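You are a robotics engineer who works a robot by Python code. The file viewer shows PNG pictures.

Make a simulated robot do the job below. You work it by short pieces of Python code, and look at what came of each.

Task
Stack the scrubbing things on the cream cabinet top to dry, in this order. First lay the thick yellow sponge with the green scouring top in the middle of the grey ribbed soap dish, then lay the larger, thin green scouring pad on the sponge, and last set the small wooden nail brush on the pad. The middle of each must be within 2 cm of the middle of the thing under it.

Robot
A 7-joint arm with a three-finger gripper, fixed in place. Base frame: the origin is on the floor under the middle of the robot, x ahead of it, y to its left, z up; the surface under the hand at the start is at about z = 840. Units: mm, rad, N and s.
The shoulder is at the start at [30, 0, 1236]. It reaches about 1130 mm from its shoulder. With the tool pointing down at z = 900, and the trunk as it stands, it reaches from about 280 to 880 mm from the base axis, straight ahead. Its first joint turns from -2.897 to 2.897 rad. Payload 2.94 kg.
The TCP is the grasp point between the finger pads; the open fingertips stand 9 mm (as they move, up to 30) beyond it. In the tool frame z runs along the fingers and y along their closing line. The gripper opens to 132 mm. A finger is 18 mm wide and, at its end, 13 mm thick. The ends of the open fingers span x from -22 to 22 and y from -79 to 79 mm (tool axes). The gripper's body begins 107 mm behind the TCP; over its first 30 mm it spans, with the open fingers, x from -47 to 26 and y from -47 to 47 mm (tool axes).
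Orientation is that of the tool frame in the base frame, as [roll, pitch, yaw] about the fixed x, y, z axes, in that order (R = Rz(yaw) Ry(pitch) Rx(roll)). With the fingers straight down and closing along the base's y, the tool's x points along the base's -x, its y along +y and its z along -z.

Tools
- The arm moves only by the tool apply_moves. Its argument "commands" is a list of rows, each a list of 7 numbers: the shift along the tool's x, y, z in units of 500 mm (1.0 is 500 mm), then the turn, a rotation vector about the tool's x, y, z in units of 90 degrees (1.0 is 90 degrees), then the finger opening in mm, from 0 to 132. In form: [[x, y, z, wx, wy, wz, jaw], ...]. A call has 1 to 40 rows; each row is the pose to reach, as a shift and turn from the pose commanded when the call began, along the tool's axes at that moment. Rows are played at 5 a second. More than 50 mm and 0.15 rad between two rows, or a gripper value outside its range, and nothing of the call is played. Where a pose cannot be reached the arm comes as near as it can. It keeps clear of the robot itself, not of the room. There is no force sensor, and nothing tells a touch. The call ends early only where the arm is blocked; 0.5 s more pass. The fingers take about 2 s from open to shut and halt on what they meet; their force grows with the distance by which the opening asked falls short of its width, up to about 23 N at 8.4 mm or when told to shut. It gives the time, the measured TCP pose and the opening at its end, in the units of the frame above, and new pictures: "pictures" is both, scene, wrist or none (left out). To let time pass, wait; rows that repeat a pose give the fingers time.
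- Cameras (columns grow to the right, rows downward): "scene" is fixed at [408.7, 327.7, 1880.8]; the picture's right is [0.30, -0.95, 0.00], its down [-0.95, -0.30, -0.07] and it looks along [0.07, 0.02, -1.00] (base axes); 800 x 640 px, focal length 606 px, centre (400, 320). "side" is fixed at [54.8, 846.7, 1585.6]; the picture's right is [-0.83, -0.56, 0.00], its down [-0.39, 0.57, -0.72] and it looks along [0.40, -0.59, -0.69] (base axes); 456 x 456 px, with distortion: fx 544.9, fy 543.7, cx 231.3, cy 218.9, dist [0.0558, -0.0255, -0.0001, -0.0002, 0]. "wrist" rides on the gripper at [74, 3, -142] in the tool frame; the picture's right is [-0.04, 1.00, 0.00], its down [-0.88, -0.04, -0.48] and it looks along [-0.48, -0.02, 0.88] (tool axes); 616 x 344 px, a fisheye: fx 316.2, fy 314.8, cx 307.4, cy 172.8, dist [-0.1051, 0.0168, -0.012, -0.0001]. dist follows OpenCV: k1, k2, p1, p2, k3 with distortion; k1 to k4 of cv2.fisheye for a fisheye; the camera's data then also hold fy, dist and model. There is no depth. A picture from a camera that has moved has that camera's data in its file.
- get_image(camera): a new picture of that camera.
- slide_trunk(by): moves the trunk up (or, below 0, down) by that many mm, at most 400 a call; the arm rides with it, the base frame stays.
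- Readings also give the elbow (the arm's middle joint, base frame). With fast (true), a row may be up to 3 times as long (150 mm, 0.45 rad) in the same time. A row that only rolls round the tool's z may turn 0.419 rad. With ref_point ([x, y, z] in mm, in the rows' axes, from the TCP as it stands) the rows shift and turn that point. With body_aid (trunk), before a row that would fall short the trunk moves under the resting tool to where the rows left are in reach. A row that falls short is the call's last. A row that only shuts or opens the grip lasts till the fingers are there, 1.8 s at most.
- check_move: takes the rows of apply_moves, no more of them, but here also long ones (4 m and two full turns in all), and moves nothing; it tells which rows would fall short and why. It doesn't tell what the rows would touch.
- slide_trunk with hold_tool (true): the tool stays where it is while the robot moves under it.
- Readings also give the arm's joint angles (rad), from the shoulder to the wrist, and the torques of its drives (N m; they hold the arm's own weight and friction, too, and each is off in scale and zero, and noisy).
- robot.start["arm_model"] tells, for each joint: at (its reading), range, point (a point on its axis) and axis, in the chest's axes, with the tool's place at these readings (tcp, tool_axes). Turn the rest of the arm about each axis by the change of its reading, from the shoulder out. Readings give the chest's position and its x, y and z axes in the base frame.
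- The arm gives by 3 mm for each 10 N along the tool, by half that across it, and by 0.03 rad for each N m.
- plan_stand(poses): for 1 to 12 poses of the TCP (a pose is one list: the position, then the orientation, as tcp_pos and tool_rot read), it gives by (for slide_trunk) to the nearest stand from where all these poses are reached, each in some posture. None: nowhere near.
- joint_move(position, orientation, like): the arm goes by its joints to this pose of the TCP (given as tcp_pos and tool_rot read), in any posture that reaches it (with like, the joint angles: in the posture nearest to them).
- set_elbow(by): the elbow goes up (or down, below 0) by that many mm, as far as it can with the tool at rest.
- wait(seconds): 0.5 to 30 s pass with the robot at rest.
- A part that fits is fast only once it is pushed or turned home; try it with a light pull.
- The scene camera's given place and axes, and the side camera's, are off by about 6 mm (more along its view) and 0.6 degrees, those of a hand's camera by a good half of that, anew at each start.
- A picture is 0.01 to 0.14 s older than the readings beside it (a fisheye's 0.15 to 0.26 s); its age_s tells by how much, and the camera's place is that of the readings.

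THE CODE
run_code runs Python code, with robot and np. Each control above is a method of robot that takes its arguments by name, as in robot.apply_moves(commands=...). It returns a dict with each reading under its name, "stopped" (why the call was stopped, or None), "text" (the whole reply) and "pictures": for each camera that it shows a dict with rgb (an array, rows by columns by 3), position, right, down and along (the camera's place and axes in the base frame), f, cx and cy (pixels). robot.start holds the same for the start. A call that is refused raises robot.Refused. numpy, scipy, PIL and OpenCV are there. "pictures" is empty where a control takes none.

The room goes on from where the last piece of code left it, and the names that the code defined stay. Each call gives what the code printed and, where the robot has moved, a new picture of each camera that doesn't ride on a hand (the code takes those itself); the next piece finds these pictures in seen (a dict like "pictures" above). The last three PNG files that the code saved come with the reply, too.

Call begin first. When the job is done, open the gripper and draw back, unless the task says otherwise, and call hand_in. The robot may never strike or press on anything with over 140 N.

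Request:
begin()

```text
The code runs in /workdir/runs/start0.
time_s: 0.0
tcp_pos: [454.0, 250.3, 1110.0]
tool_rot: [-3.14, 0.0, 3.142]
grip_width: 132.2
joint angles: [-0.532, 0.042, 0.485, 1.792, 0.0, 0.819, 0.531]
joint torques: [0.71, -20.8, -20.27, -8.65, 0.07, -0.28, -0.05]
elbow: [169.6, 79.1, 1630.7]
trunk travel left (down, up): [-300.0, 240.0]
chest position: [5.5, 2.8, 1235.2]
chest axes: [[1.0, 0.0004, -0.0034], [-0.0004, 1.0, -0.0027], [0.0034, 0.0027, 1.0]]
at 0 s; pictures: scene, side
```

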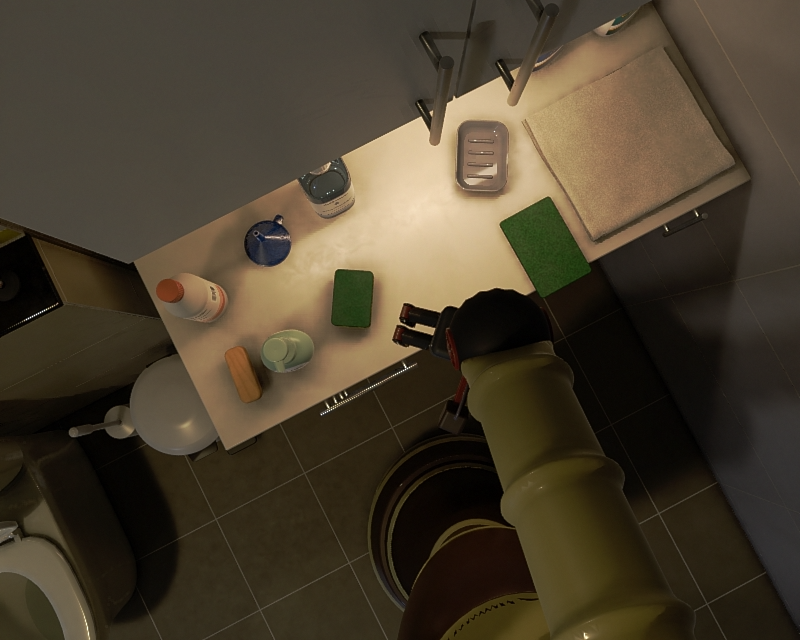

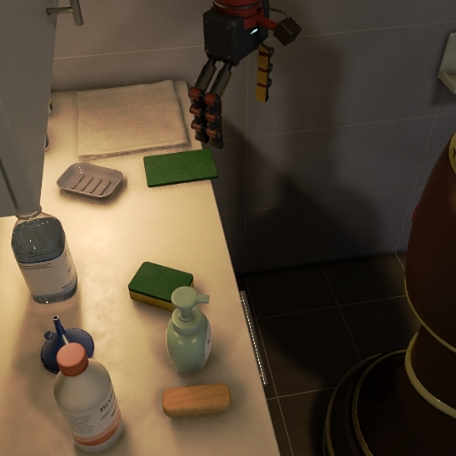

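```python
from PIL import Image
import cv2
s=robot.start
for k,v in s.items():
    if k not in('pictures',): print(k, v)
for c,p in s['pictures'].items():
    print(c,{k:v for k,v in p.items() if k!='rgb'})
w=robot.get_image(camera='wrist')
print(w.keys())
p=w['pictures']['wrist']
print({k:v for k,v in p.items() if k!='rgb'})
Image.fromarray(p['rgb']).resize((1232,688),Image.LANCZOS).save('w.png')
Image.fromarray(s['pictures']['scene']['rgb']).crop((120,0,760,480)).resize((1600,1200),Image.LANCZOS).save('sc.png')
Image.fromarray(s['pictures']['side']['rgb']).resize((1368,1368),Image.LANCZOS).save('sd.png')
```

```text
stopped None
text time_s: 0.0
tcp_pos: [454.0, 250.3, 1110.0]
tool_rot: [-3.14, 0.0, 3.142]
grip_width: 132.2
joint angles: [-0.532, 0.042, 0.485, 1.792, 0.0, 0.819, 0.531]
joint torques: [0.71, -20.8, -20.27, -8.65, 0.07, -0.28, -0.05]
elbow: [169.6, 79.1, 1630.7]
trunk travel left (down, up): [-300.0, 240.0]
chest position: [5.5, 2.8, 1235.2]
chest axes: [[1.0, 0.0004, -0.0034], [-0.0004, 1.0, -0.0027], [0.0034, 0.0027, 1.0]]
time_s 0.0
tcp_pos [454.0, 250.3, 1110.0]
tool_rot [-3.14, 0.0, 3.142]
grip_width 132.2
joint angles [-0.532, 0.042, 0.485, 1.792, 0.0, 0.819, 0.531]
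joint torques [0.71, -20.8, -20.27, -8.65, 0.07, -0.28, -0.05]
elbow [169.6, 79.1, 1630.7]
trunk travel left (down, up) [-300.0, 240.0]
chest position [5.5, 2.8, 1235.2]
chest axes [[1.0, 0.0004, -0.0034], [-0.0004, 1.0, -0.0027], [0.0034, 0.0027, 1.0]]
arm_model {'at': [-0.53163, 0.04171, 0.4859, 1.7921, 0.00017, 0.81891, 0.5311], 'range': [[-2.86234, 2.86234], [-1.46608, 2.05949], [-0.45379, 1.65806], [0.03491, 2.56563], [-2.86234, 2.86234], [-2.00713, 2.00713], [-3.00197, 3.00197]], 'point': [[26.4, -2.8, -176.8], [25.8, -3.3, 1.2], [33.1, 0.9, 224.6], [160.5, 75.7, 397.5], [268.5, 139.2, 338.6], [446.3, 244.0, 148.3], [446.7, 244.3, 78.3]], 'axis': [[0.0034, 0.0027, -1.0], [-0.507, 0.8619, 0.0006], [-0.507, 0.8619, 0.0006], [-0.507, 0.8619, 0.0006], [0.6336, 0.3732, -0.6777], [-0.5069, 0.862, 0.0007], [0.0059, 0.0043, -1.0]], 'slides': [False, False, False, False, False, False, False], 'tcp': [447.9, 245.1, -119.7], 'tool_axes': [[-1.0, -0.0004, -0.0059], [-0.0004, 1.0, 0.0043], [0.0059, 0.0043, -1.0]]}
scene {'position': array([ 408.7,  327.7, 1880.8]), 'right': array([ 0.3038, -0.9527,  0.    ]), 'down': array([-0.9503, -0.303 , -0.0713]), 'along': array([ 0.0679,  0.0216, -0.9975]), 'f': 605.7, 'cx': 400.0, 'cy': 320.0, 'age_s': 0.051}
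wrist {'position': array([ 380.5,  255.2, 1252.2]), 'right': array([4.270e-02, 9.991e-01, 4.000e-04]), 'down': array([ 0.8788, -0.0377,  0.4758]), 'along': array([ 0.4754, -0.02  , -0.8795]), 'f': 316.2, 'cx': 307.4, 'cy': 172.8, 'fy': 314.8, 'dist': array([-1.051e-01,  1.680e-02, -1.200e-02, -1.000e-04]), 'model': 'fisheye', 'age_s': 0.21}
side {'position': array([  54.8,  846.7, 1585.6]), 'right': array([-0.827 , -0.5622,  0.    ]), 'down': array([-0.3906,  0.5746, -0.7192]), 'along': array([ 0.4044, -0.5948, -0.6948]), 'f': 544.9, 'cx': 231.3, 'cy': 218.9, 'fy': 543.7, 'dist': array([ 0.0558, -0.0255, -0.0001, -0.0002,  0.    ]), 'model': 'radial', 'age_s': 0.078}
dict_keys(['stopped', 'text', 'taken', 'pictures'])
{'position': array([ 380.5,  255.2, 1252.2]), 'right': array([4.270e-02, 9.991e-01, 4.000e-04]), 'down': array([ 0.8788, -0.0377,  0.4758]), 'along': array([ 0.4754, -0.02  , -0.8795]), 'f': 316.2, 'cx': 307.4, 'cy': 172.8, 'fy': 314.8, 'dist': array([-1.051e-01,  1.680e-02, -1.200e-02, -1.000e-04]), 'model': 'fisheye', 'age_s': 0.21}
at 0 s; pictures: w.png, sc.png, sd.png
```

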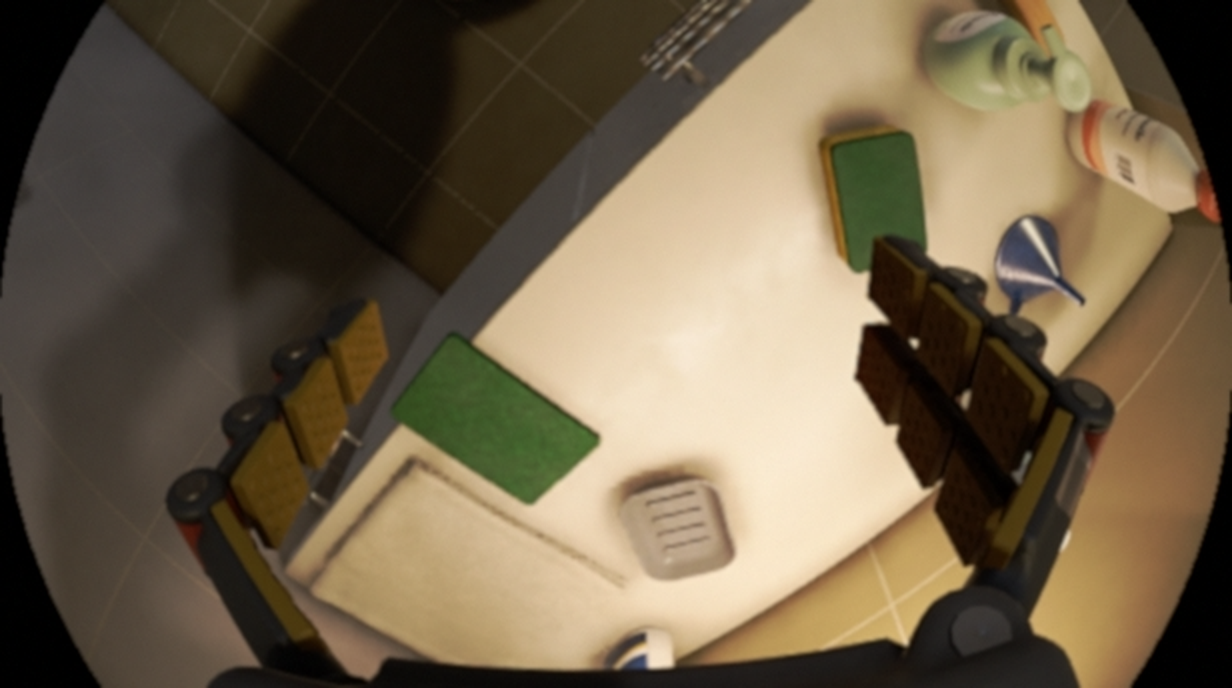

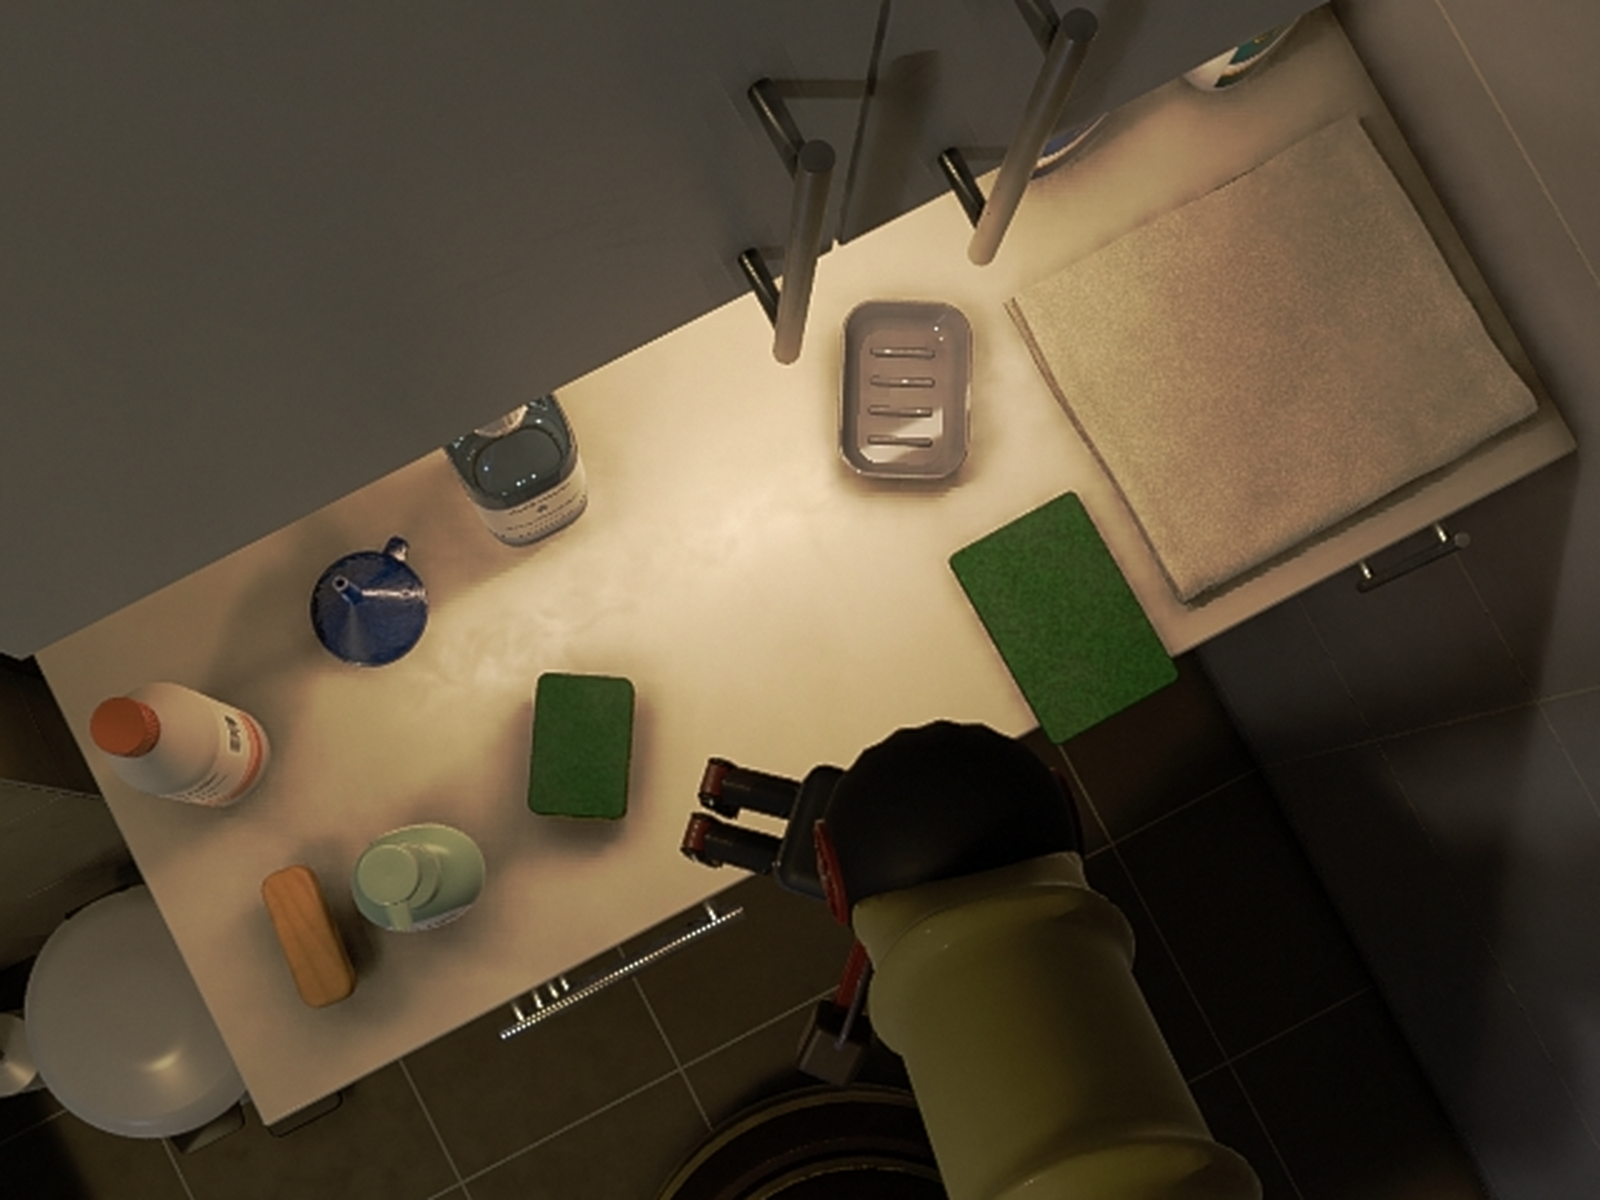

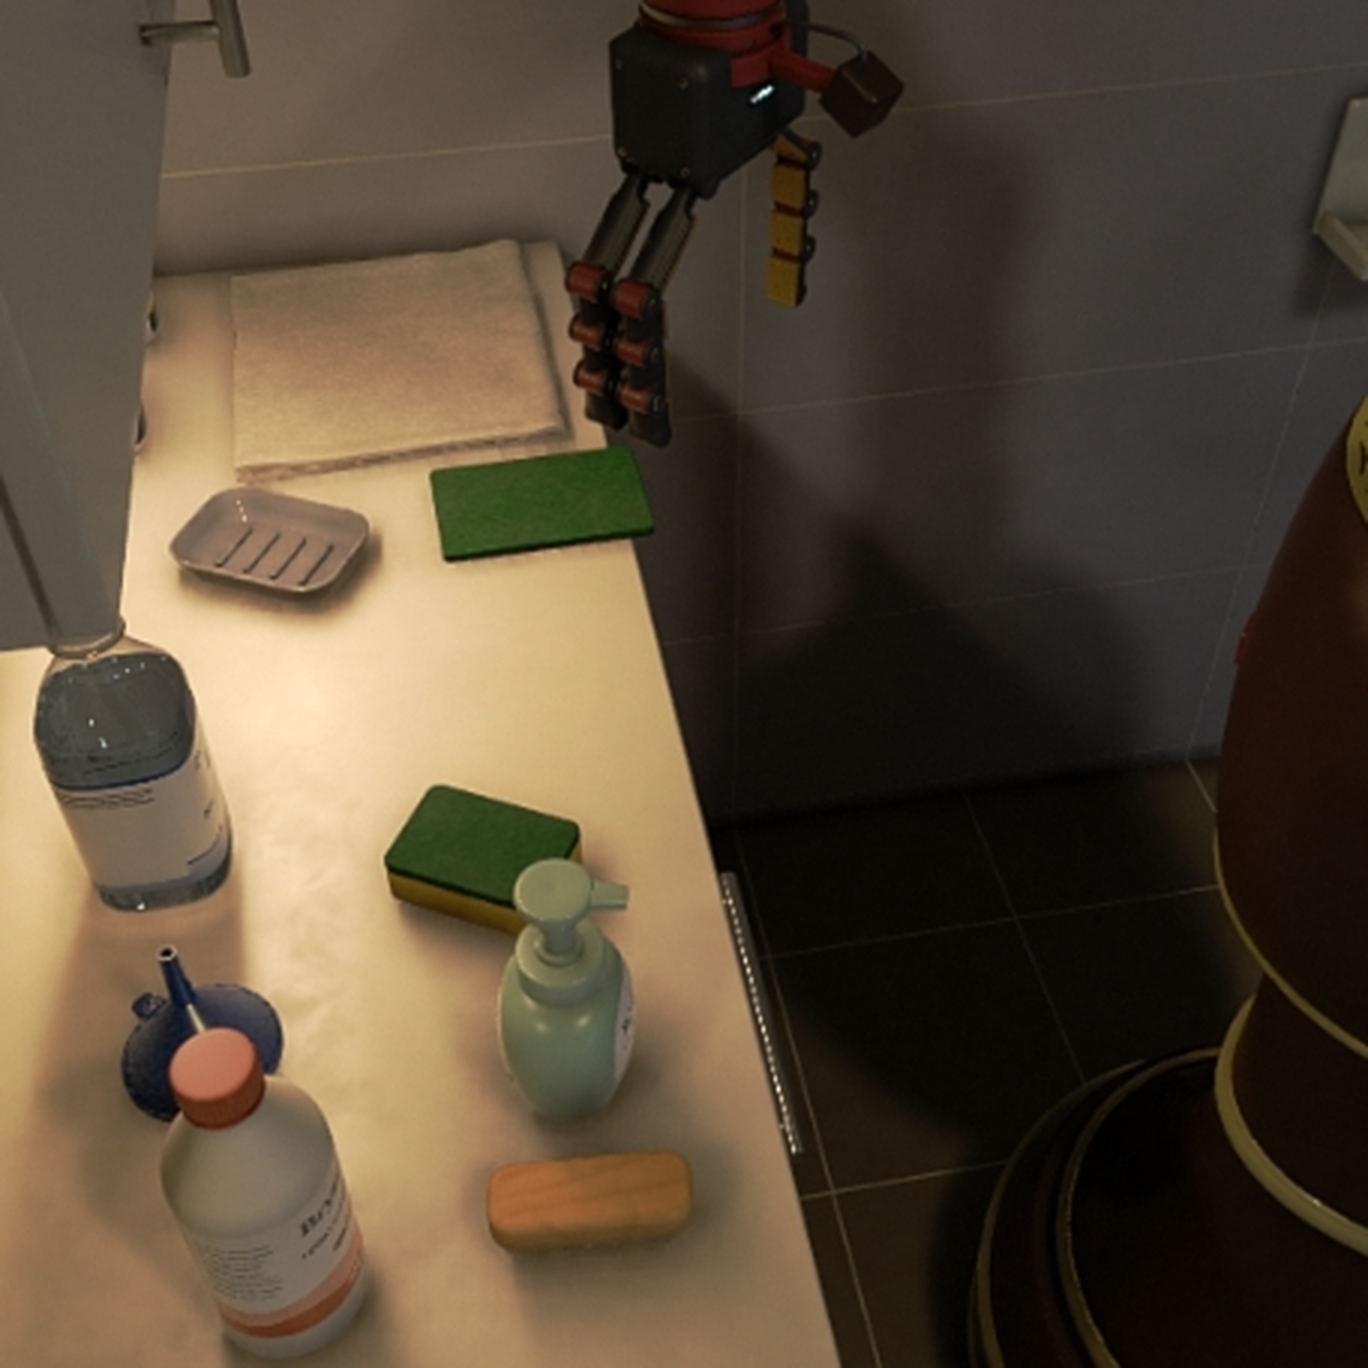

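```python
from scipy.spatial.transform import Rotation as Rot
np.set_printoptions(precision=1,suppress=True,linewidth=150)
def ray(p,u,v):
    fy=p.get('fy',p['f'])
    K=np.array([[p['f'],0,p['cx']],[0,fy,p['cy']],[0,0,1.]])
    pt=np.array([[[u,v]]],float)
    m=p.get('model')
    if m=='fisheye': x,y=cv2.fisheye.undistortPoints(pt,K,np.array(p['dist'],float))[0,0]
    elif m=='radial': x,y=cv2.undistortPoints(pt,K,np.array(p['dist'],float))[0,0]
    else: x,y=(u-p['cx'])/p['f'],(v-p['cy'])/fy
    d=x*np.array(p['right'])+y*np.array(p['down'])+np.array(p['along'])
    return np.array(p['position'],float),d/np.linalg.norm(d)
def onz(p,u,v,z):
    o,d=ray(p,u,v); return o+d*(z-o[2])/d[2]
def proj(p,X):
    X=np.atleast_2d(np.array(X,float))-p['position']
    c=np.stack([X@p['right'],X@p['down'],X@p['along']],1)
    fy=p.get('fy',p['f'])
    K=np.array([[p['f'],0,p['cx']],[0,fy,p['cy']],[0,0,1.]])
    m=p.get('model')
    if m=='fisheye': return cv2.fisheye.projectPoints(c[None],np.zeros(3),np.zeros(3),K,np.array(p['dist'],float))[0][0]
    return cv2.projectPoints(c,np.zeros(3),np.zeros(3),K,np.array(p.get('dist',np.zeros(5)),float))[0][:,0]
def tri(*obs):
    A=np.zeros((3,3));b=np.zeros(3);rs=[]
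    for p,u,v in obs:
        o,d=ray(p,u,v);M=np.eye(3)-np.outer(d,d);A+=M;b+=M@o;rs.append((o,M))
    X=np.linalg.solve(A,b)
    return X,[round(float(np.linalg.norm(M@(X-o))),1) for o,M in rs]
S0=s['pictures']['scene'];D0=s['pictures']['side'];W0=p
sc=lambda u,v:(S0,120+(u+.5)/2.5-.5,(v+.5)/2.5-.5)
sd=lambda u,v:(D0,(u+.5)/3-.5,(v+.5)/3-.5)
ww=lambda u,v:(W0,(u+.5)/2-.5,(v+.5)/2-.5)
print('pad')
print(tri(sc(948,558),sd(443,560),ww(601,438)))
print(tri(sc(1073,489),sd(429,470),ww(529,506)))
print(tri(sc(1181,676),sd(631,446),ww(390,412)))
print(tri(sc(1057,745),sd(655,530),ww(455,331)))
print('sponge')
print(tri(sc(538,672),sd(381,860)))
print(tri(sc(636,677),sd(437,782),ww(850,273)))
print(tri(sc(628,820),sd(584,822),ww(829,136)))
print('dish',tri(sc(906,389),sd(270,540),ww(680,530)))
print('brush',tri(sc(306,935),sd(591,1190)))
print('pump',tri(sc(385,873),sd(553,888),ww(1072,82)))
print('cap',tri(sc(123,725),sd(213,1062)))
print('funnel',tri(sc(341,583),sd(166,953),ww(1082,302)))
print('corner',tri(sc(1577,447),sd(556,241),ww(285,570)))
print('handle',tri(sc(786,355),sd(237,70)),tri(sc(980,257),sd(237,70)))
for n,(u,v) in dict(a=(268,1125),b=(1577,447),c=(35,655),d=(760,875),e=(1175,655)).items(): print(n,onz(*sc(u,v),840))
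```

```text
pad
(array([688. , 232.8, 844. ]), [6.7, 3.9, 3.1])
(array([759.2, 164.9, 848.5]), [6.9, 4.2, 3.1])
(array([655.3,  57.8, 848.5]), [7.0, 5.4, 2.2])
(array([584.3, 126.6, 846.9]), [6.0, 4.9, 2.6])
sponge
(array([521.6, 475.4, 881.3]), [5.1, 5.1])
(array([537.7, 411.2, 873.4]), [7.4, 5.1, 2.8])
(array([444.2, 388.4, 877. ]), [6.7, 2.3, 5.3])
dish (array([787.7, 296.6, 857.8]), [7.0, 4.9, 3.8])
brush (array([309.4, 566.7, 881.5]), [5.2, 5.2])
pump (array([370.4, 504.2, 992. ]), [6.4, 4.4, 3.1])
cap (array([ 405.7,  665.9, 1034.6]), [3.5, 3.5])
funnel (array([533.5, 602.9, 930.1]), [5.8, 3.9, 2.5])
corner (array([ 899.4, -165.6,  835.5]), [7.0, 5.4, 1.9])
handle (array([ 640. ,  362.5, 1255.6]), [2.7, 2.7]) (array([ 726.4,  293.3, 1208.2]), [4.9, 4.9])
a [180.1 563.  840. ]
b [ 902.9 -159.3  840. ]
c [435.8 821.1 840. ]
d [443.2 296.  840. ]
e [676.1  67.5 840. ]
at 0 s; pictures: none, as the robot has not moved
```

```python
r2=np.sqrt(.5)
def an(X): X=np.array(X,float); return np.array([(X[0]-X[1])*r2,(X[0]+X[1])*r2,X[2]])
def xy(a,n,z): return np.array([(a+n)*r2,(n-a)*r2,z])
def plane(o1,o2):
    o,d1=ray(*o1);_,d2=ray(*o2);n=np.cross(d1,d2);return o,n/np.linalg.norm(n)
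o,n=plane(sc(35,655),sc(1330,0))
for uv in [(120,620),(140,370),(157,200),(172,30),(55,635)]:
    oo,d=ray(*sd(*uv)); t=((o-oo)@n)/(d@n); print(uv,an(oo+t*d))
for z in (1150,1200,1250,1300):
    print(z,[an(onz(*sc(u,v),z)) for u,v in [(35,655),(836,243),(1330,0),(786,355),(980,257)]])
print(an(S0['position']),an(D0['position']),an([454,250,1110]))
Image.fromarray(D0['rgb']).crop((0,0,152,228)).resize((912,1368),Image.LANCZOS).point(lambda x:min(255,int(x*1.8))).save('sd.png')
```

```text
(120, 620) [-269.5  713.3 1335.5]
(140, 370) [-161.   715.3 1330.3]
(157, 200) [-100.3  709.2 1347.9]
(172, 30) [ -12.1  704.9 1360.4]
(55, 635) [-12706.3  -3136.1  12133.6]
1150 [array([-174.2,  779.1, 1150. ]), array([ 268.5,  783.1, 1150. ]), array([ 547.6,  780.5, 1150. ]), array([ 220.,  744., 1150.]), array([ 328.7,  744. , 1150. ])]
1200 [array([-158.4,  761.5, 1200. ]), array([ 254. ,  765.2, 1200. ]), array([ 514.1,  762.8, 1200. ]), array([ 208.9,  728.7, 1200. ]), array([ 310.1,  728.7, 1200. ])]
1250 [array([-142.6,  743.8, 1250. ]), array([ 239.6,  747.2, 1250. ]), array([ 480.5,  745. , 1250. ]), array([ 197.8,  713.4, 1250. ]), array([ 291.5,  713.4, 1250. ])]
1300 [array([-126.7,  726.1, 1300. ]), array([ 225.1,  729.3, 1300. ]), array([ 447. ,  727.2, 1300. ]), array([ 186.6,  698.2, 1300. ]), array([ 273. ,  698.1, 1300. ])]
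[  57.3  520.7 1880.8] [-560.   637.5 1585.6] [ 144.2  497.8 1110. ]
at 0 s; pictures: sd.png
```

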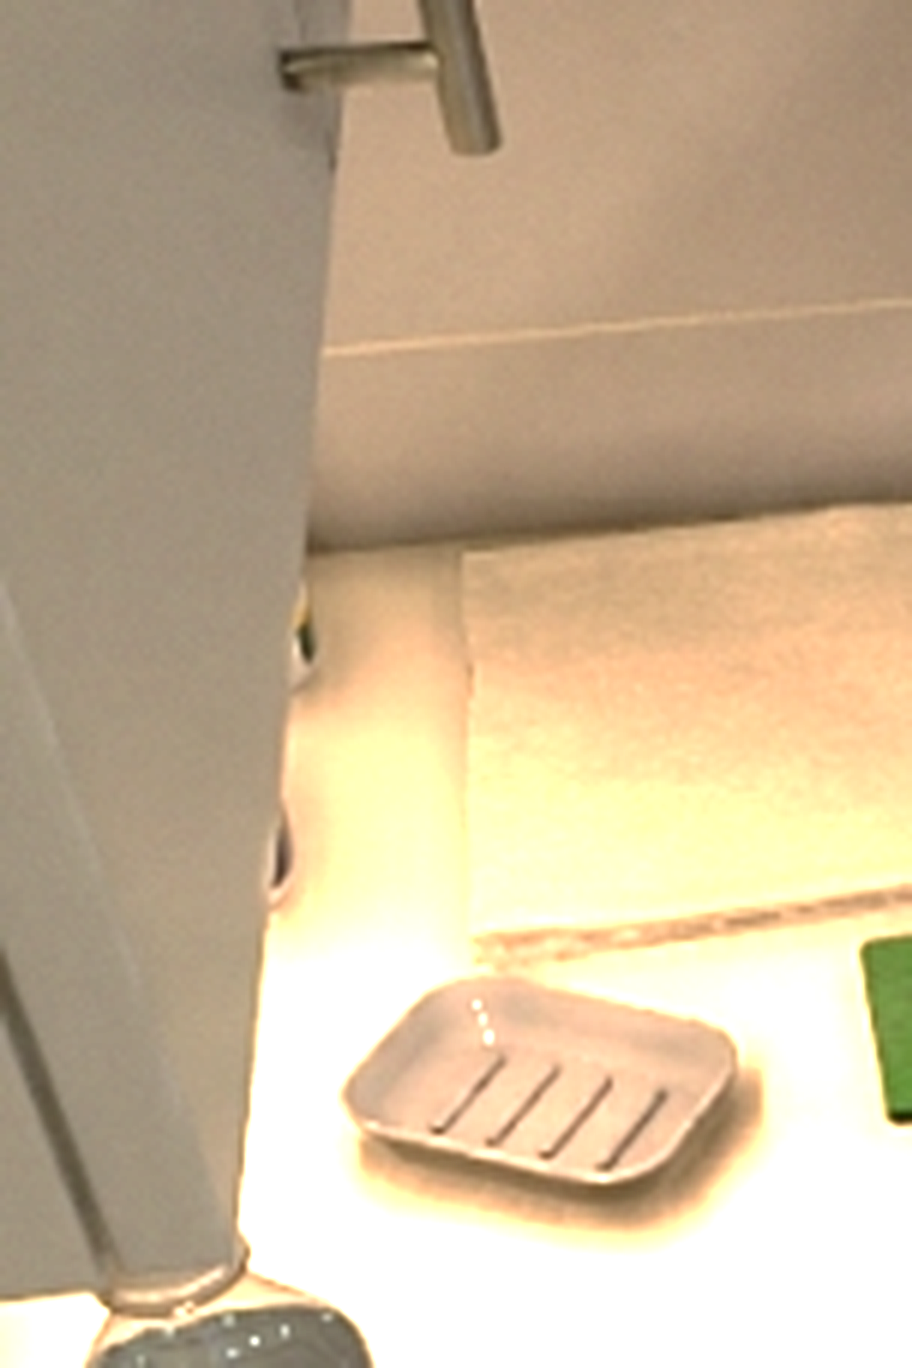

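```python
X,r=tri(sc(35,655),sd(120,622));print(an(X),r)
X,r=tri(sc(786,355),sd(237,70));print(an(X),r)
X,r=tri(sc(748,257),sd(145,33));print(an(X),r)
X,r=tri(sc(947,155),sd(145,33));print(an(X),r)
for nm,X in dict(dish=[787.7,296.6,857.8],brush=[309.4,566.7,881.5],pump=[370.4,504.2,992.],cap=[405.7,665.9,1034.6],fun=[533.5,602.9,930.1],p1=[688,232.8,844],p2=[759.2,164.9,848.5],p3=[655.3,57.8,848.5],p4=[584.3,126.6,846.9]).items(): print(nm,an(X))
```

```text
[-148.3  747.6 1231.2] [2.7, 2.7]
[ 196.2  708.9 1255.6] [2.7, 2.7]
[ 197.   745.7 1275.2] [3.5, 3.5]
[ 307.   762.1 1230.4] [4.8, 4.8]
dish [347.3 766.7 857.8]
brush [-181.9  619.5  881.5]
pump [-94.6 618.4 992. ]
cap [-184.   757.7 1034.6]
fun [-49.1 803.6 930.1]
p1 [321.9 651.1 844. ]
p2 [420.2 653.4 848.5]
p3 [422.5 504.2 848.5]
p4 [323.6 502.7 846.9]
at 0 s; pictures: none, as the robot has not moved
```

```python
R0=np.diag([-1.,1,-1])
def ori(psi,th=0,roll=0):
    return Rot.from_euler('z',psi,degrees=True).as_matrix()@Rot.from_euler('y',-th,degrees=True).as_matrix()@Rot.from_euler('x',roll,degrees=True).as_matrix()@R0
def Rof(r): return Rot.from_euler('xyz',r['tool_rot']).as_matrix()
class C: pos=np.array(s['tcp_pos'],float); R=ori(0); jaw=132.; last=s
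def rows_for(way,step=30,ang=0.1):
    rows=[];p0,Rp,j0=C.pos,C.R,C.jaw
    for w in way:
        p1=np.array(w[0],float);R1=w[1] if len(w)>1 and w[1] is not None else Rp; j1=w[2] if len(w)>2 and w[2] is not None else j0
        rv=Rot.from_matrix(Rp.T@R1).as_rotvec()
        n=max(1,int(np.ceil(max(np.linalg.norm(p1-p0)/step,np.linalg.norm(rv)/ang))))
        for i in range(1,n+1):
            t=i/n;pp=p0+(p1-p0)*t;RR=Rp@Rot.from_rotvec(rv*t).as_matrix()
            rows.append([*(C.R.T@(pp-C.pos)/500),*(Rot.from_matrix(C.R.T@RR).as_rotvec()/(np.pi/2)),float(j1)])
        p0,Rp,j0=p1,R1,j1
    return [[float(x) for x in r] for r in rows],p0,Rp,j0
def rep(r):
    e=Rot.from_matrix(Rof(r)@C.R.T).as_rotvec()
    print('t',r['time_s'],'tcp',r['tcp_pos'],'an',an(r['tcp_pos']),'err',np.array(r['tcp_pos'])-C.pos,'rerr(deg)',np.degrees(e),'jaw',r['grip_width'],'stopped',r['stopped'])
    print('   q',r['joint angles'],'tau',r['joint torques'],'elbow an',an(r['elbow']))
def go(*way,step=30,ang=0.1,pictures='none',quiet=False):
    rows,p1,R1,j1=rows_for(way,step,ang)
    assert len(rows)<=40,len(rows)
    kw={} if pictures=='none' else dict(pictures=pictures)
    r=robot.apply_moves(commands=rows,**kw)
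    C.pos,C.R,C.jaw,C.last=p1,R1,j1,r
    if not quiet or r['stopped']: rep(r)
    if r['stopped'] or np.linalg.norm(np.array(r['tcp_pos'])-p1)>8:
        print(r['text']); raise RuntimeError('stopped or off')
    return r
def chk(*way):
    rows,*_=rows_for(way,100,0.3); print(robot.check_move(commands=rows)['text'])
def jaw(j,**k): return go((C.pos,C.R,j),**k)
def pic(c='wrist'):
    p=robot.get_image(camera=c)['pictures'][c]; p=dict(p); p['tcp']=np.array(C.last['tcp_pos']); p['R']=Rof(C.last); return p
def show(p,name,box=None,k=2,gain=1.0,marks=None):
    im=Image.fromarray(np.clip(p['rgb'].astype(float)*gain,0,255).astype(np.uint8))
    if box is None: box=(0,0,im.width,im.height)
    im=im.crop(box); im=im.resize((int(im.width*k),int(im.height*k)),Image.BICUBIC)
    if marks is not None:
        a=np.array(im)
        for u,v in proj(p,marks):
            cv2.drawMarker(a,(int(round((u-box[0]+.5)*k-.5)),int(round((v-box[1]+.5)*k-.5))),(255,0,255),cv2.MARKER_CROSS,9,1)
        im=Image.fromarray(a)
    if name: im.save(name)
    return im
def grid(ims,name,cols=2):
    w=max(i.width for i in ims);h=max(i.height for i in ims);rows=-(-len(ims)//cols)
    G=Image.new('RGB',(w*cols,h*rows))
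    for i,m in enumerate(ims): G.paste(m,((i%cols)*w,(i//cols)*h))
    G.save(name)
go(([520,330,1060],ori(-30)))
FW={};FS={}
for j in (132,100,65,35,0):
    jaw(j,quiet=True); C.last=robot.wait(seconds=0.6); print(j,C.last['grip_width'])
    FW[j]=pic();FS[j]=pic('side')
rep(C.last)
grid([show(FW[j],None,k=1.3) for j in FW],'fw.png',2)
grid([show(FS[j],None,box=(100,30,240,220),k=3.5,gain=1.5) for j in FS],'fs.png',3)
```

```text
t 2.5 tcp [520.0, 331.0, 1060.8] an [ 133.6  601.7 1060.8] err [0.  1.  0.8] rerr(deg) [-0.2  0.1  0.2] jaw 132.2 stopped None
   q [-0.593, 0.304, 0.464, 1.543, 0.0, 0.826, 1.114] tau [0.32, -27.01, -22.8, -9.2, 0.03, -0.25, -0.08] elbow an [  72.9  267.4 1580.6]
132 132.2
100 100.0
65 64.9
35 34.8
0 0.2
t 10.7 tcp [520.1, 330.4, 1061.2] an [ 134.1  601.4 1061.2] err [0.1 0.4 1.2] rerr(deg) [-0.2 -0.2  0.2] jaw 0.2 stopped None
   q [-0.595, 0.3, 0.466, 1.546, -0.005, 0.824, 1.119] tau [0.74, -27.31, -22.84, -8.72, 0.04, -0.19, -0.04] elbow an [  67.6  269.  1580.4]
at 11 s; pictures: scene, side, fw.png, fs.png
```

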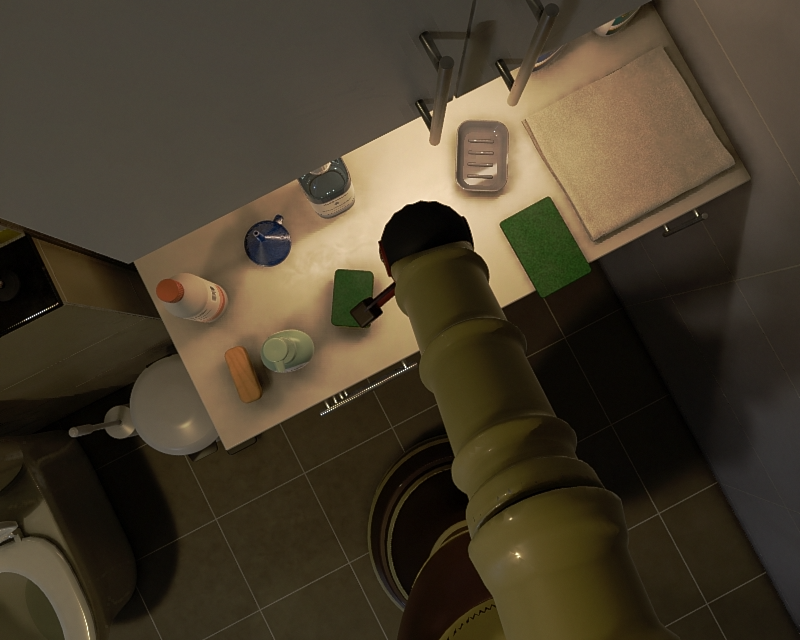

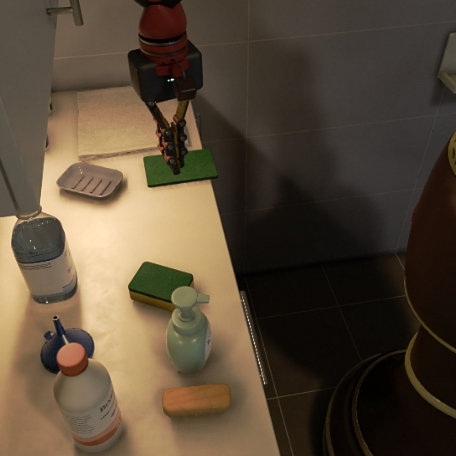

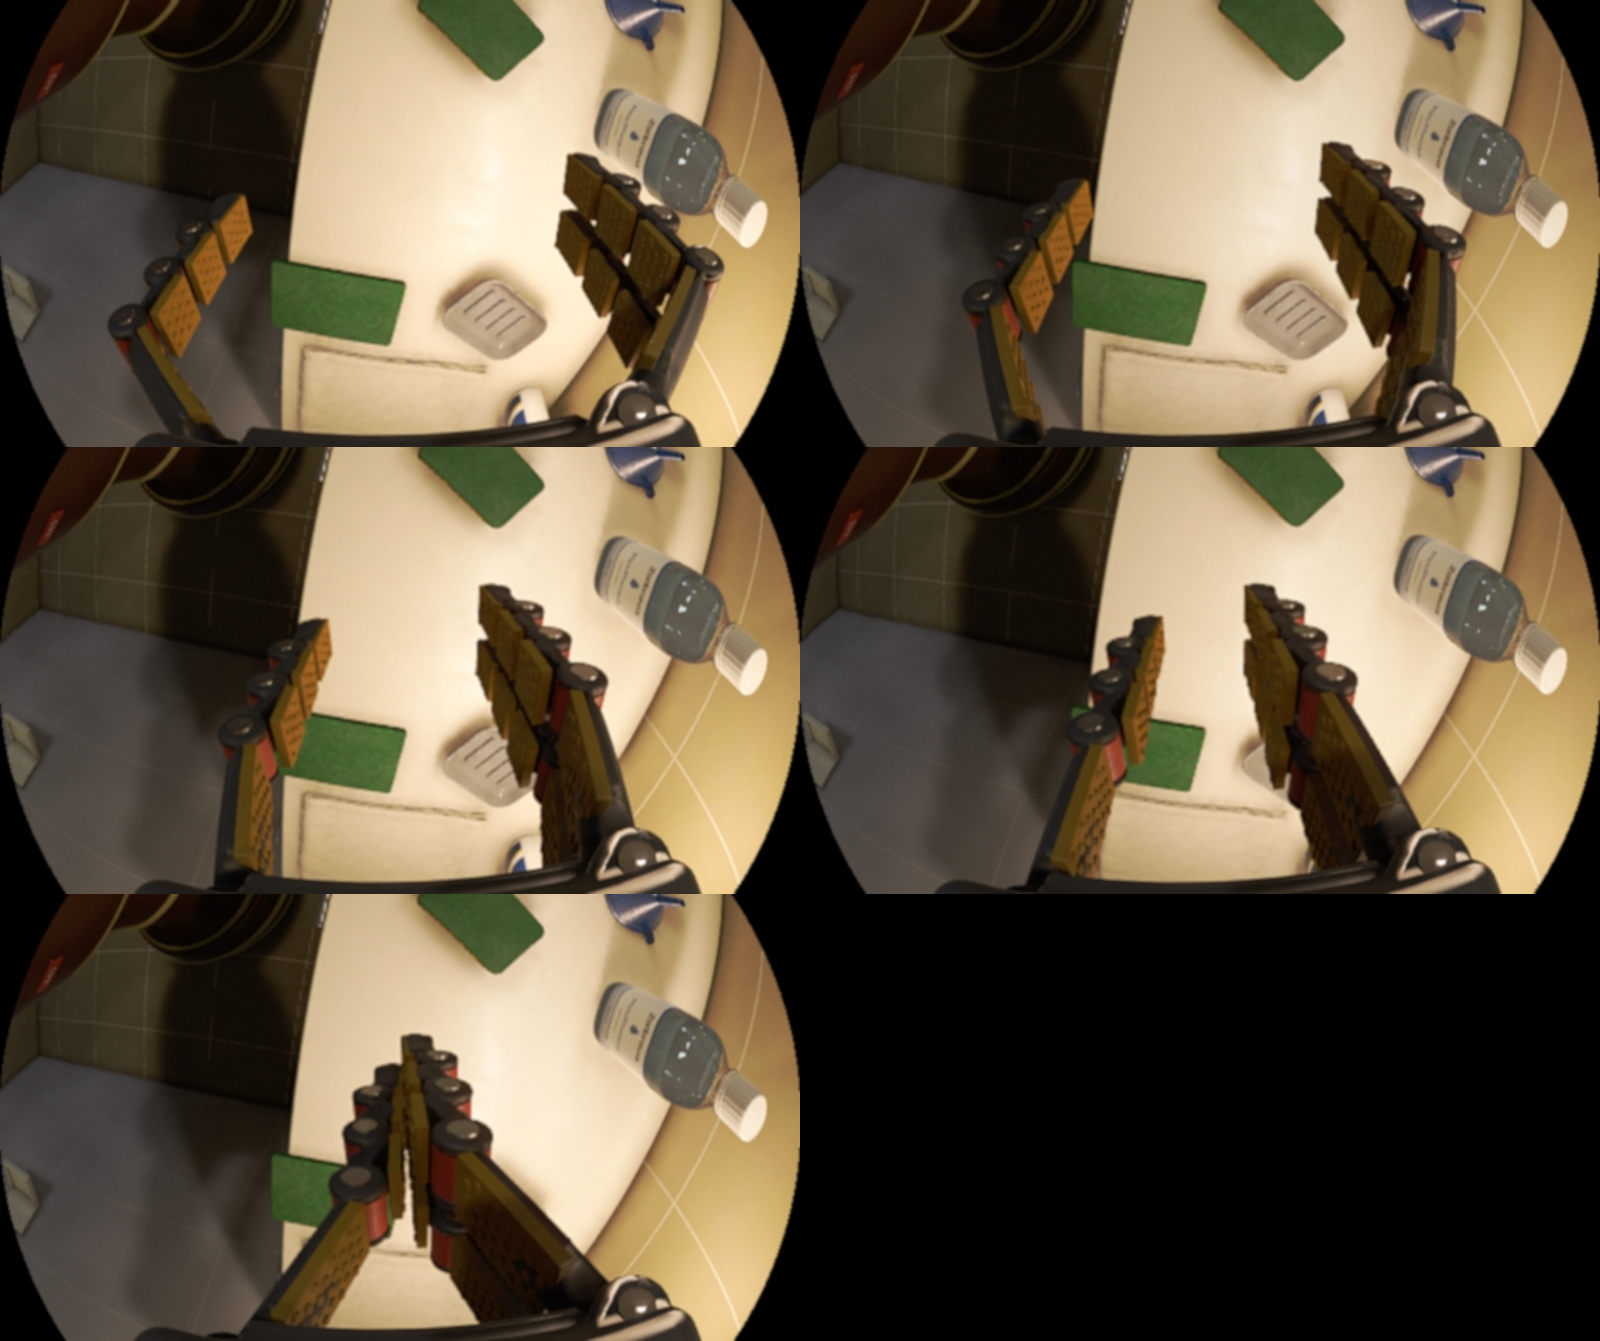

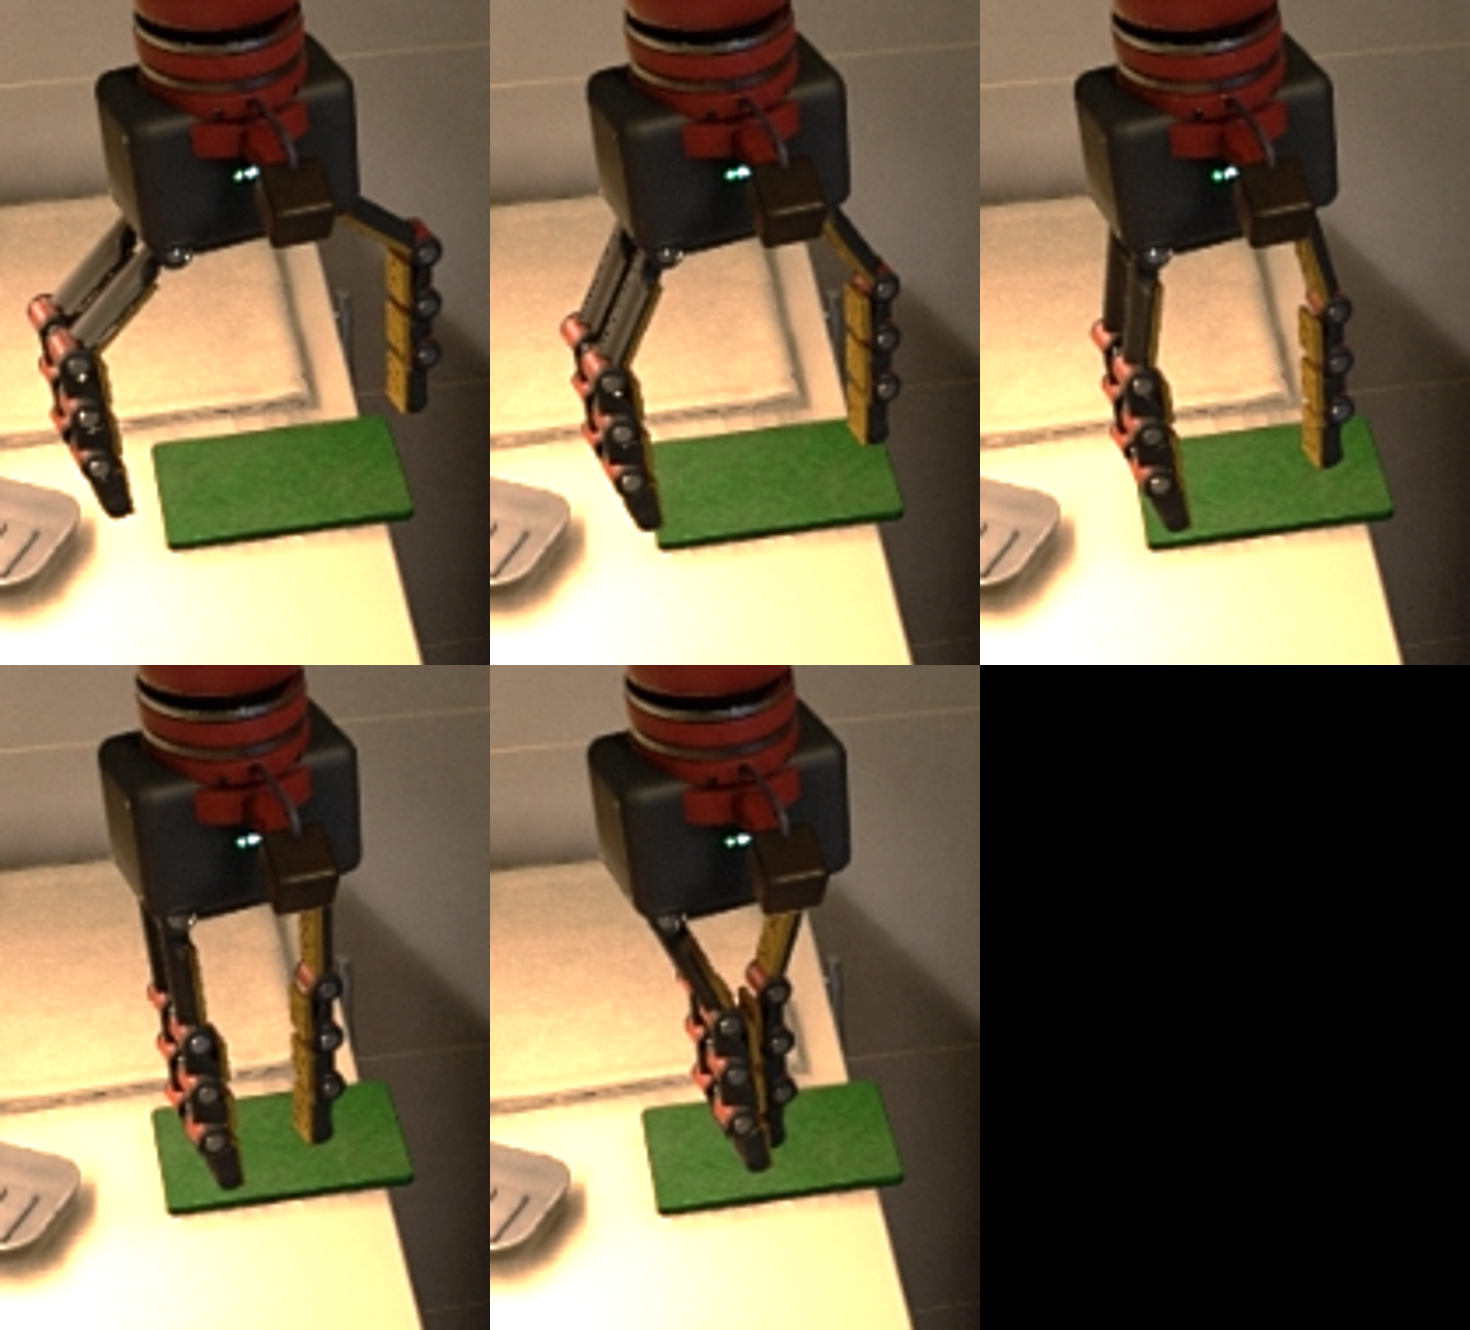

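```python
def intool(p,u,v,x):
    o,d=ray(p,u,v);o=p['R'].T@(o-p['tcp']);d=p['R'].T@d
    return o+d*(x-o[0])/d[0]
f=lambda u,v:((u+.5)/1.3-.5,(v+.5)/1.3-.5)
for j,uv,uv2 in [(132,(568,154),(246,196)),(100,(522,144),(288,181)),(65,(479,139),(326,173)),(35,(446,139),(363,171)),(0,(402,143),(398,173))]:
    print(j,intool(FW[j],*f(*uv),22),intool(FW[j],*f(*uv2),9))
```

```text
132 [22.  73.6 12.5] [  9.  -66.5  10.4]
100 [22. 56. 26.] [  9.  -50.2  24.8]
65 [22.  35.8 33.8] [  9.  -35.2  31.1]
35 [22.  19.8 27.9] [  9.  -17.4  25.9]
0 [22.   0.4 23.8] [ 9.  -1.8 21.6]
at 11 s; pictures: none, as the robot has not moved
```

```python
ext=lambda j:30-46.5+np.sqrt(46.5**2-(j/2-27)**2)
V=[W0,FW[132]]
def view(*w,**k):
    go(*w,quiet=True,**k); C.last=robot.wait(seconds=0.5); rep(C.last); V.append(pic()); return V[-1]
jaw(132,quiet=True)
view((xy(60,620,1010),ori(15)))
view((xy(220,600,980),ori(15)))
view((xy(370,590,960),ori(45)))
view((xy(350,690,960),ori(18,20)))
grid([show(v,None,k=1.3) for v in V[2:]],'fw.png',2)
```

```text
t 15.5 tcp [481.8, 394.8, 1012.3] an [  61.5  619.8 1012.3] err [ 1.  -1.2  2.3] rerr(deg) [-0.3 -0.   0.2] jaw 131.7 stopped None
   q [-0.719, 0.375, 0.497, 1.511, -0.005, 0.756, 0.457] tau [0.68, -28.76, -23.19, -8.51, 0.1, -0.22, -0.04] elbow an [  37.2  299.7 1558.6]
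t 17.6 tcp [579.9, 268.1, 982.5] an [220.5 599.6 982.5] err [ 0.1 -0.6  2.5] rerr(deg) [-0.3 -0.   0.1] jaw 131.7 stopped None
   q [-0.452, 0.436, 0.508, 1.47, -0.005, 0.723, 0.192] tau [0.46, -29.57, -23.05, -8.16, -0.01, -0.18, -0.04] elbow an [ 115.8  306.7 1533.1]
t 19.7 tcp [681.4, 156.4, 960.9] an [371.2 592.4 960.9] err [2.6 0.8 0.9] rerr(deg) [-0.1  0.3  0.1] jaw 131.7 stopped None
   q [-0.232, 0.595, 0.459, 1.3, 0.002, 0.787, -0.557] tau [0.64, -33.52, -23.99, -8.35, 0.02, -0.13, -0.03] elbow an [ 203.4  310.6 1497. ]
t 21.8 tcp [736.7, 241.6, 961.3] an [350.1 691.8 961.3] err [1.3 1.2 1.3] rerr(deg) [ 0.   0.2 -0. ] jaw 131.7 stopped None
   q [-0.328, 0.564, 0.52, 1.312, -0.009, 0.396, 0.023] tau [1.05, -33.55, -24.8, -8.97, 0.13, -0.9, -0.07] elbow an [ 170.6  320.7 1495.4]
at 22 s; pictures: scene, side, fw.png
```

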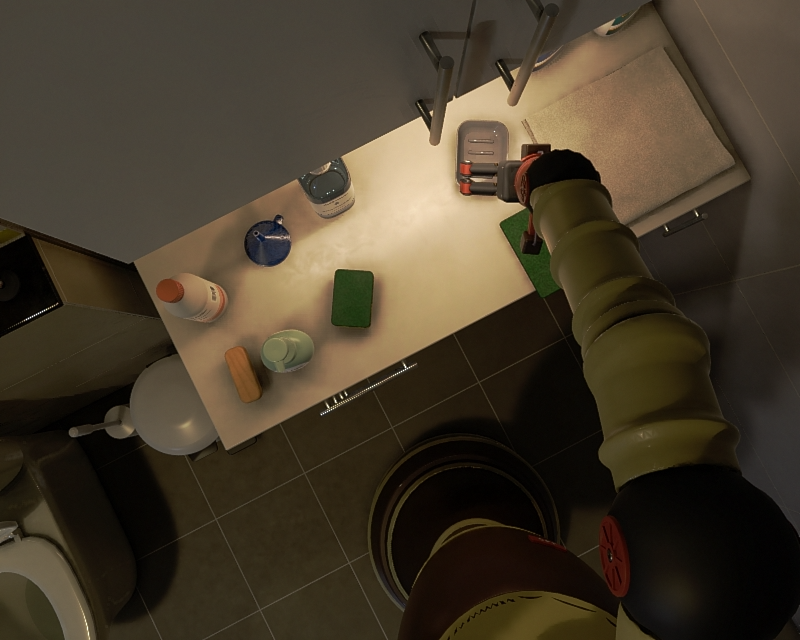

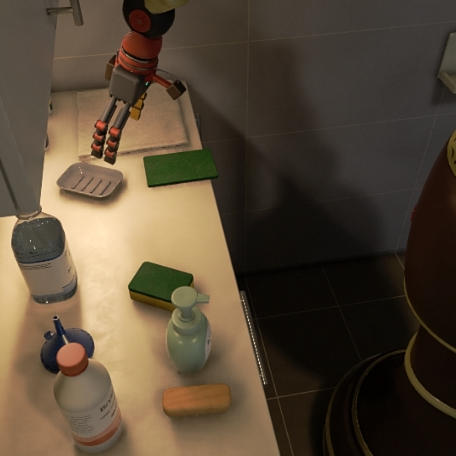

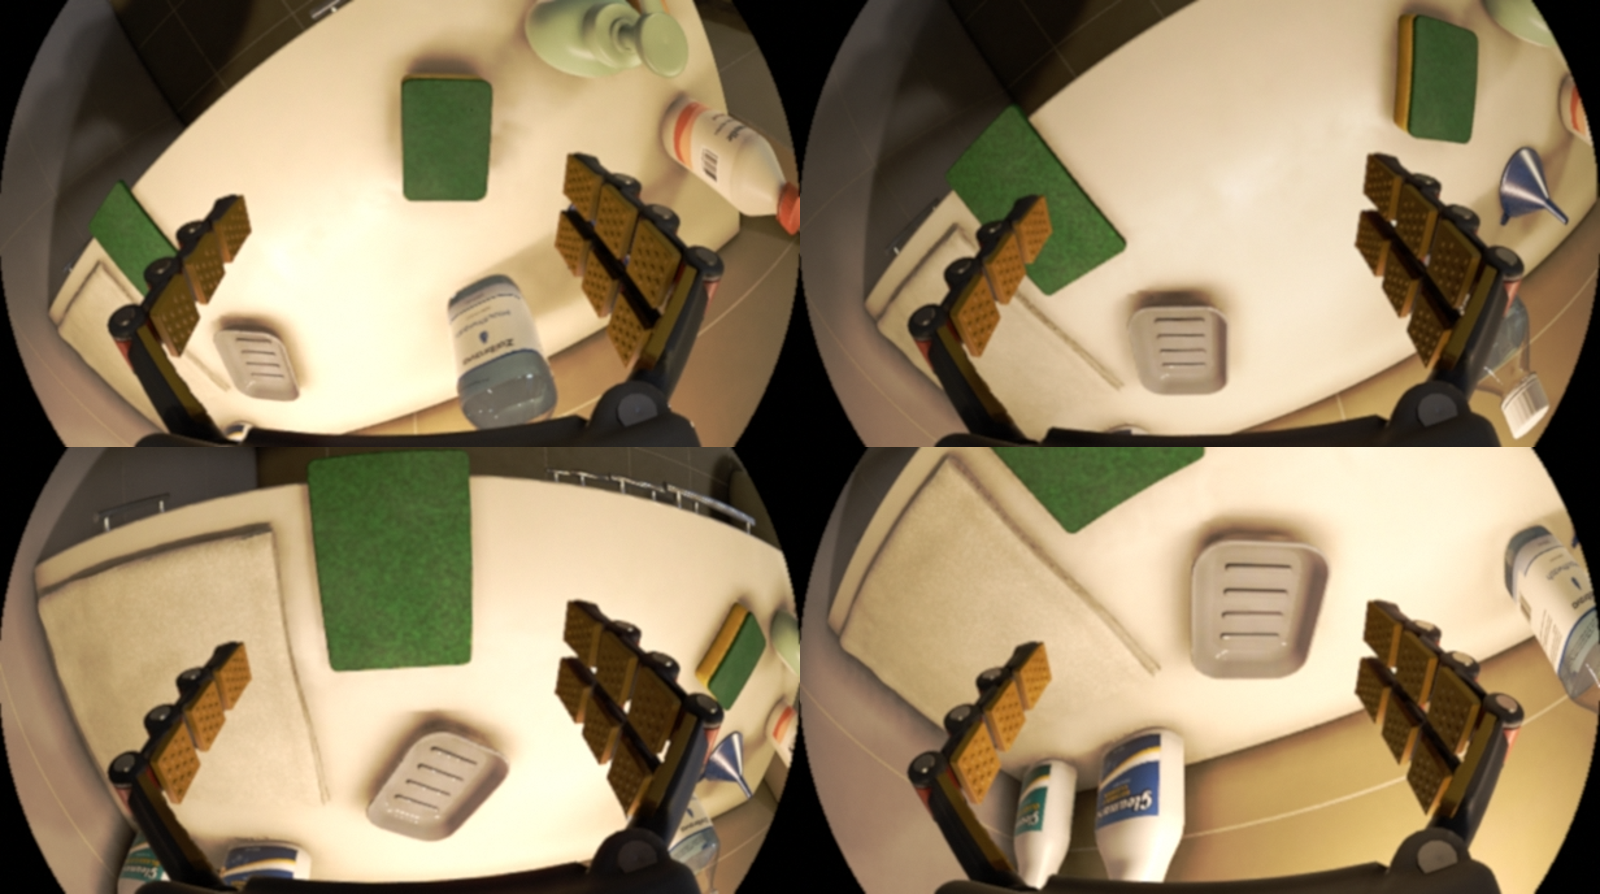

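```python
view((xy(372,560,940),ori(45,10)))
view((xy(372,450,900),ori(45,40)))
view((xy(330,480,960),ori(45,20)),(xy(200,520,960),ori(-10,25)))
view((xy(100,540,1000),ori(45,10)),(xy(20,560,980),ori(60,20)))
view((xy(0,480,1060),ori(45,10)),(xy(-190,520,1060),ori(45,10)))
view((xy(-210,490,960),ori(45,35)))
grid([show(v,None,k=1.3) for v in V[6:]],'fw.png',2)
```

```text
t 24.0 tcp [659.6, 131.9, 944.2] an [373.1 559.7 944.2] err [ 0.6 -1.   4.2] rerr(deg) [0.1 0.1 0. ] jaw 131.7 stopped None
   q [-0.162, 0.459, 0.588, 1.436, 0.213, 0.522, -0.803] tau [0.47, -29.99, -23.39, -8.06, 0.12, -0.33, -0.01] elbow an [ 207.3  275.9 1512.8]
t 26.3 tcp [580.3, 55.0, 900.6] an [371.4 449.2 900.6] err [-0.9 -0.2  0.6] rerr(deg) [ 0.1 -0.1 -0.1] jaw 131.7 stopped None
   q [0.157, -0.126, 1.524, 1.255, 1.527, 0.548, -2.33] tau [0.52, -19.53, -23.11, -6.88, 0.37, 0.77, 0.05] elbow an [ 181.2  139.4 1452.9]
t 30.7 tcp [509.8, 227.6, 962.2] an [199.5 521.4 962.2] err [0.7 1.3 2.2] rerr(deg) [ 0.   0.2 -0.1] jaw 131.7 stopped None
   q [-0.59, 0.468, 0.18, 2.175, 1.541, -0.297, -0.824] tau [0.72, -24.91, -16.93, -5.42, -0.14, -0.72, -0.04] elbow an [  73.5  286.2 1586.4]
time_s: 32.8
tcp_pos: [469.1, 287.0, 988.9]
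tool_rot: [-3.11, 0.243, -2.619]
grip_width: 131.7
joint angles: [-0.604, 0.576, -0.178, 2.32, 2.866, -0.185, -2.791]
joint torques: [0.94, -25.45, -15.64, -6.13, 0.05, 0.33, -0.05]
elbow: [232.1, 138.1, 1612.2]
out of reach, approached as far as the arm can: row 8 (row 8: joint 5 at its end (1 is at the shoulder); short by 9.0 mm and 0.087 rad)
joints allow a turn about the tool's z of: [5.76, -0.175]
trunk travel left (down, up): [-300.0, 240.0]
chest position: [5.0, 3.9, 1234.2]
chest axes: [[1.0, 0.0, -0.0039], [0.0, 1.0, -0.0033], [0.0039, 0.0033, 1.0]]
Traceback (most recent call last):
  File "code8", line 5, in <module>
    view((xy(100,540,1000),ori(45,10)),(xy(20,560,980),ori(60,20)))
    ~~~~^^^^^^^^^^^^^^^^^^^^^^^^^^^^^^^^^^^^^^^^^^^^^^^^^^^^^^^^^^^
  File "code7", line 5, in view
    go(*w,quiet=True,**k); C.last=robot.wait(seconds=0.5); rep(C.last); V.append(pic()); return V[-1]
    ~~^^^^^^^^^^^^^^^^^^^
  File "code5", line 30, in go
    print(r['text']); raise RuntimeError('stopped or off')
                      ^^^^^^^^^^^^^^^^^^^^^^^^^^^^^^^^^^^^
RuntimeError: stopped or off
at 33 s; pictures: scene, side
```

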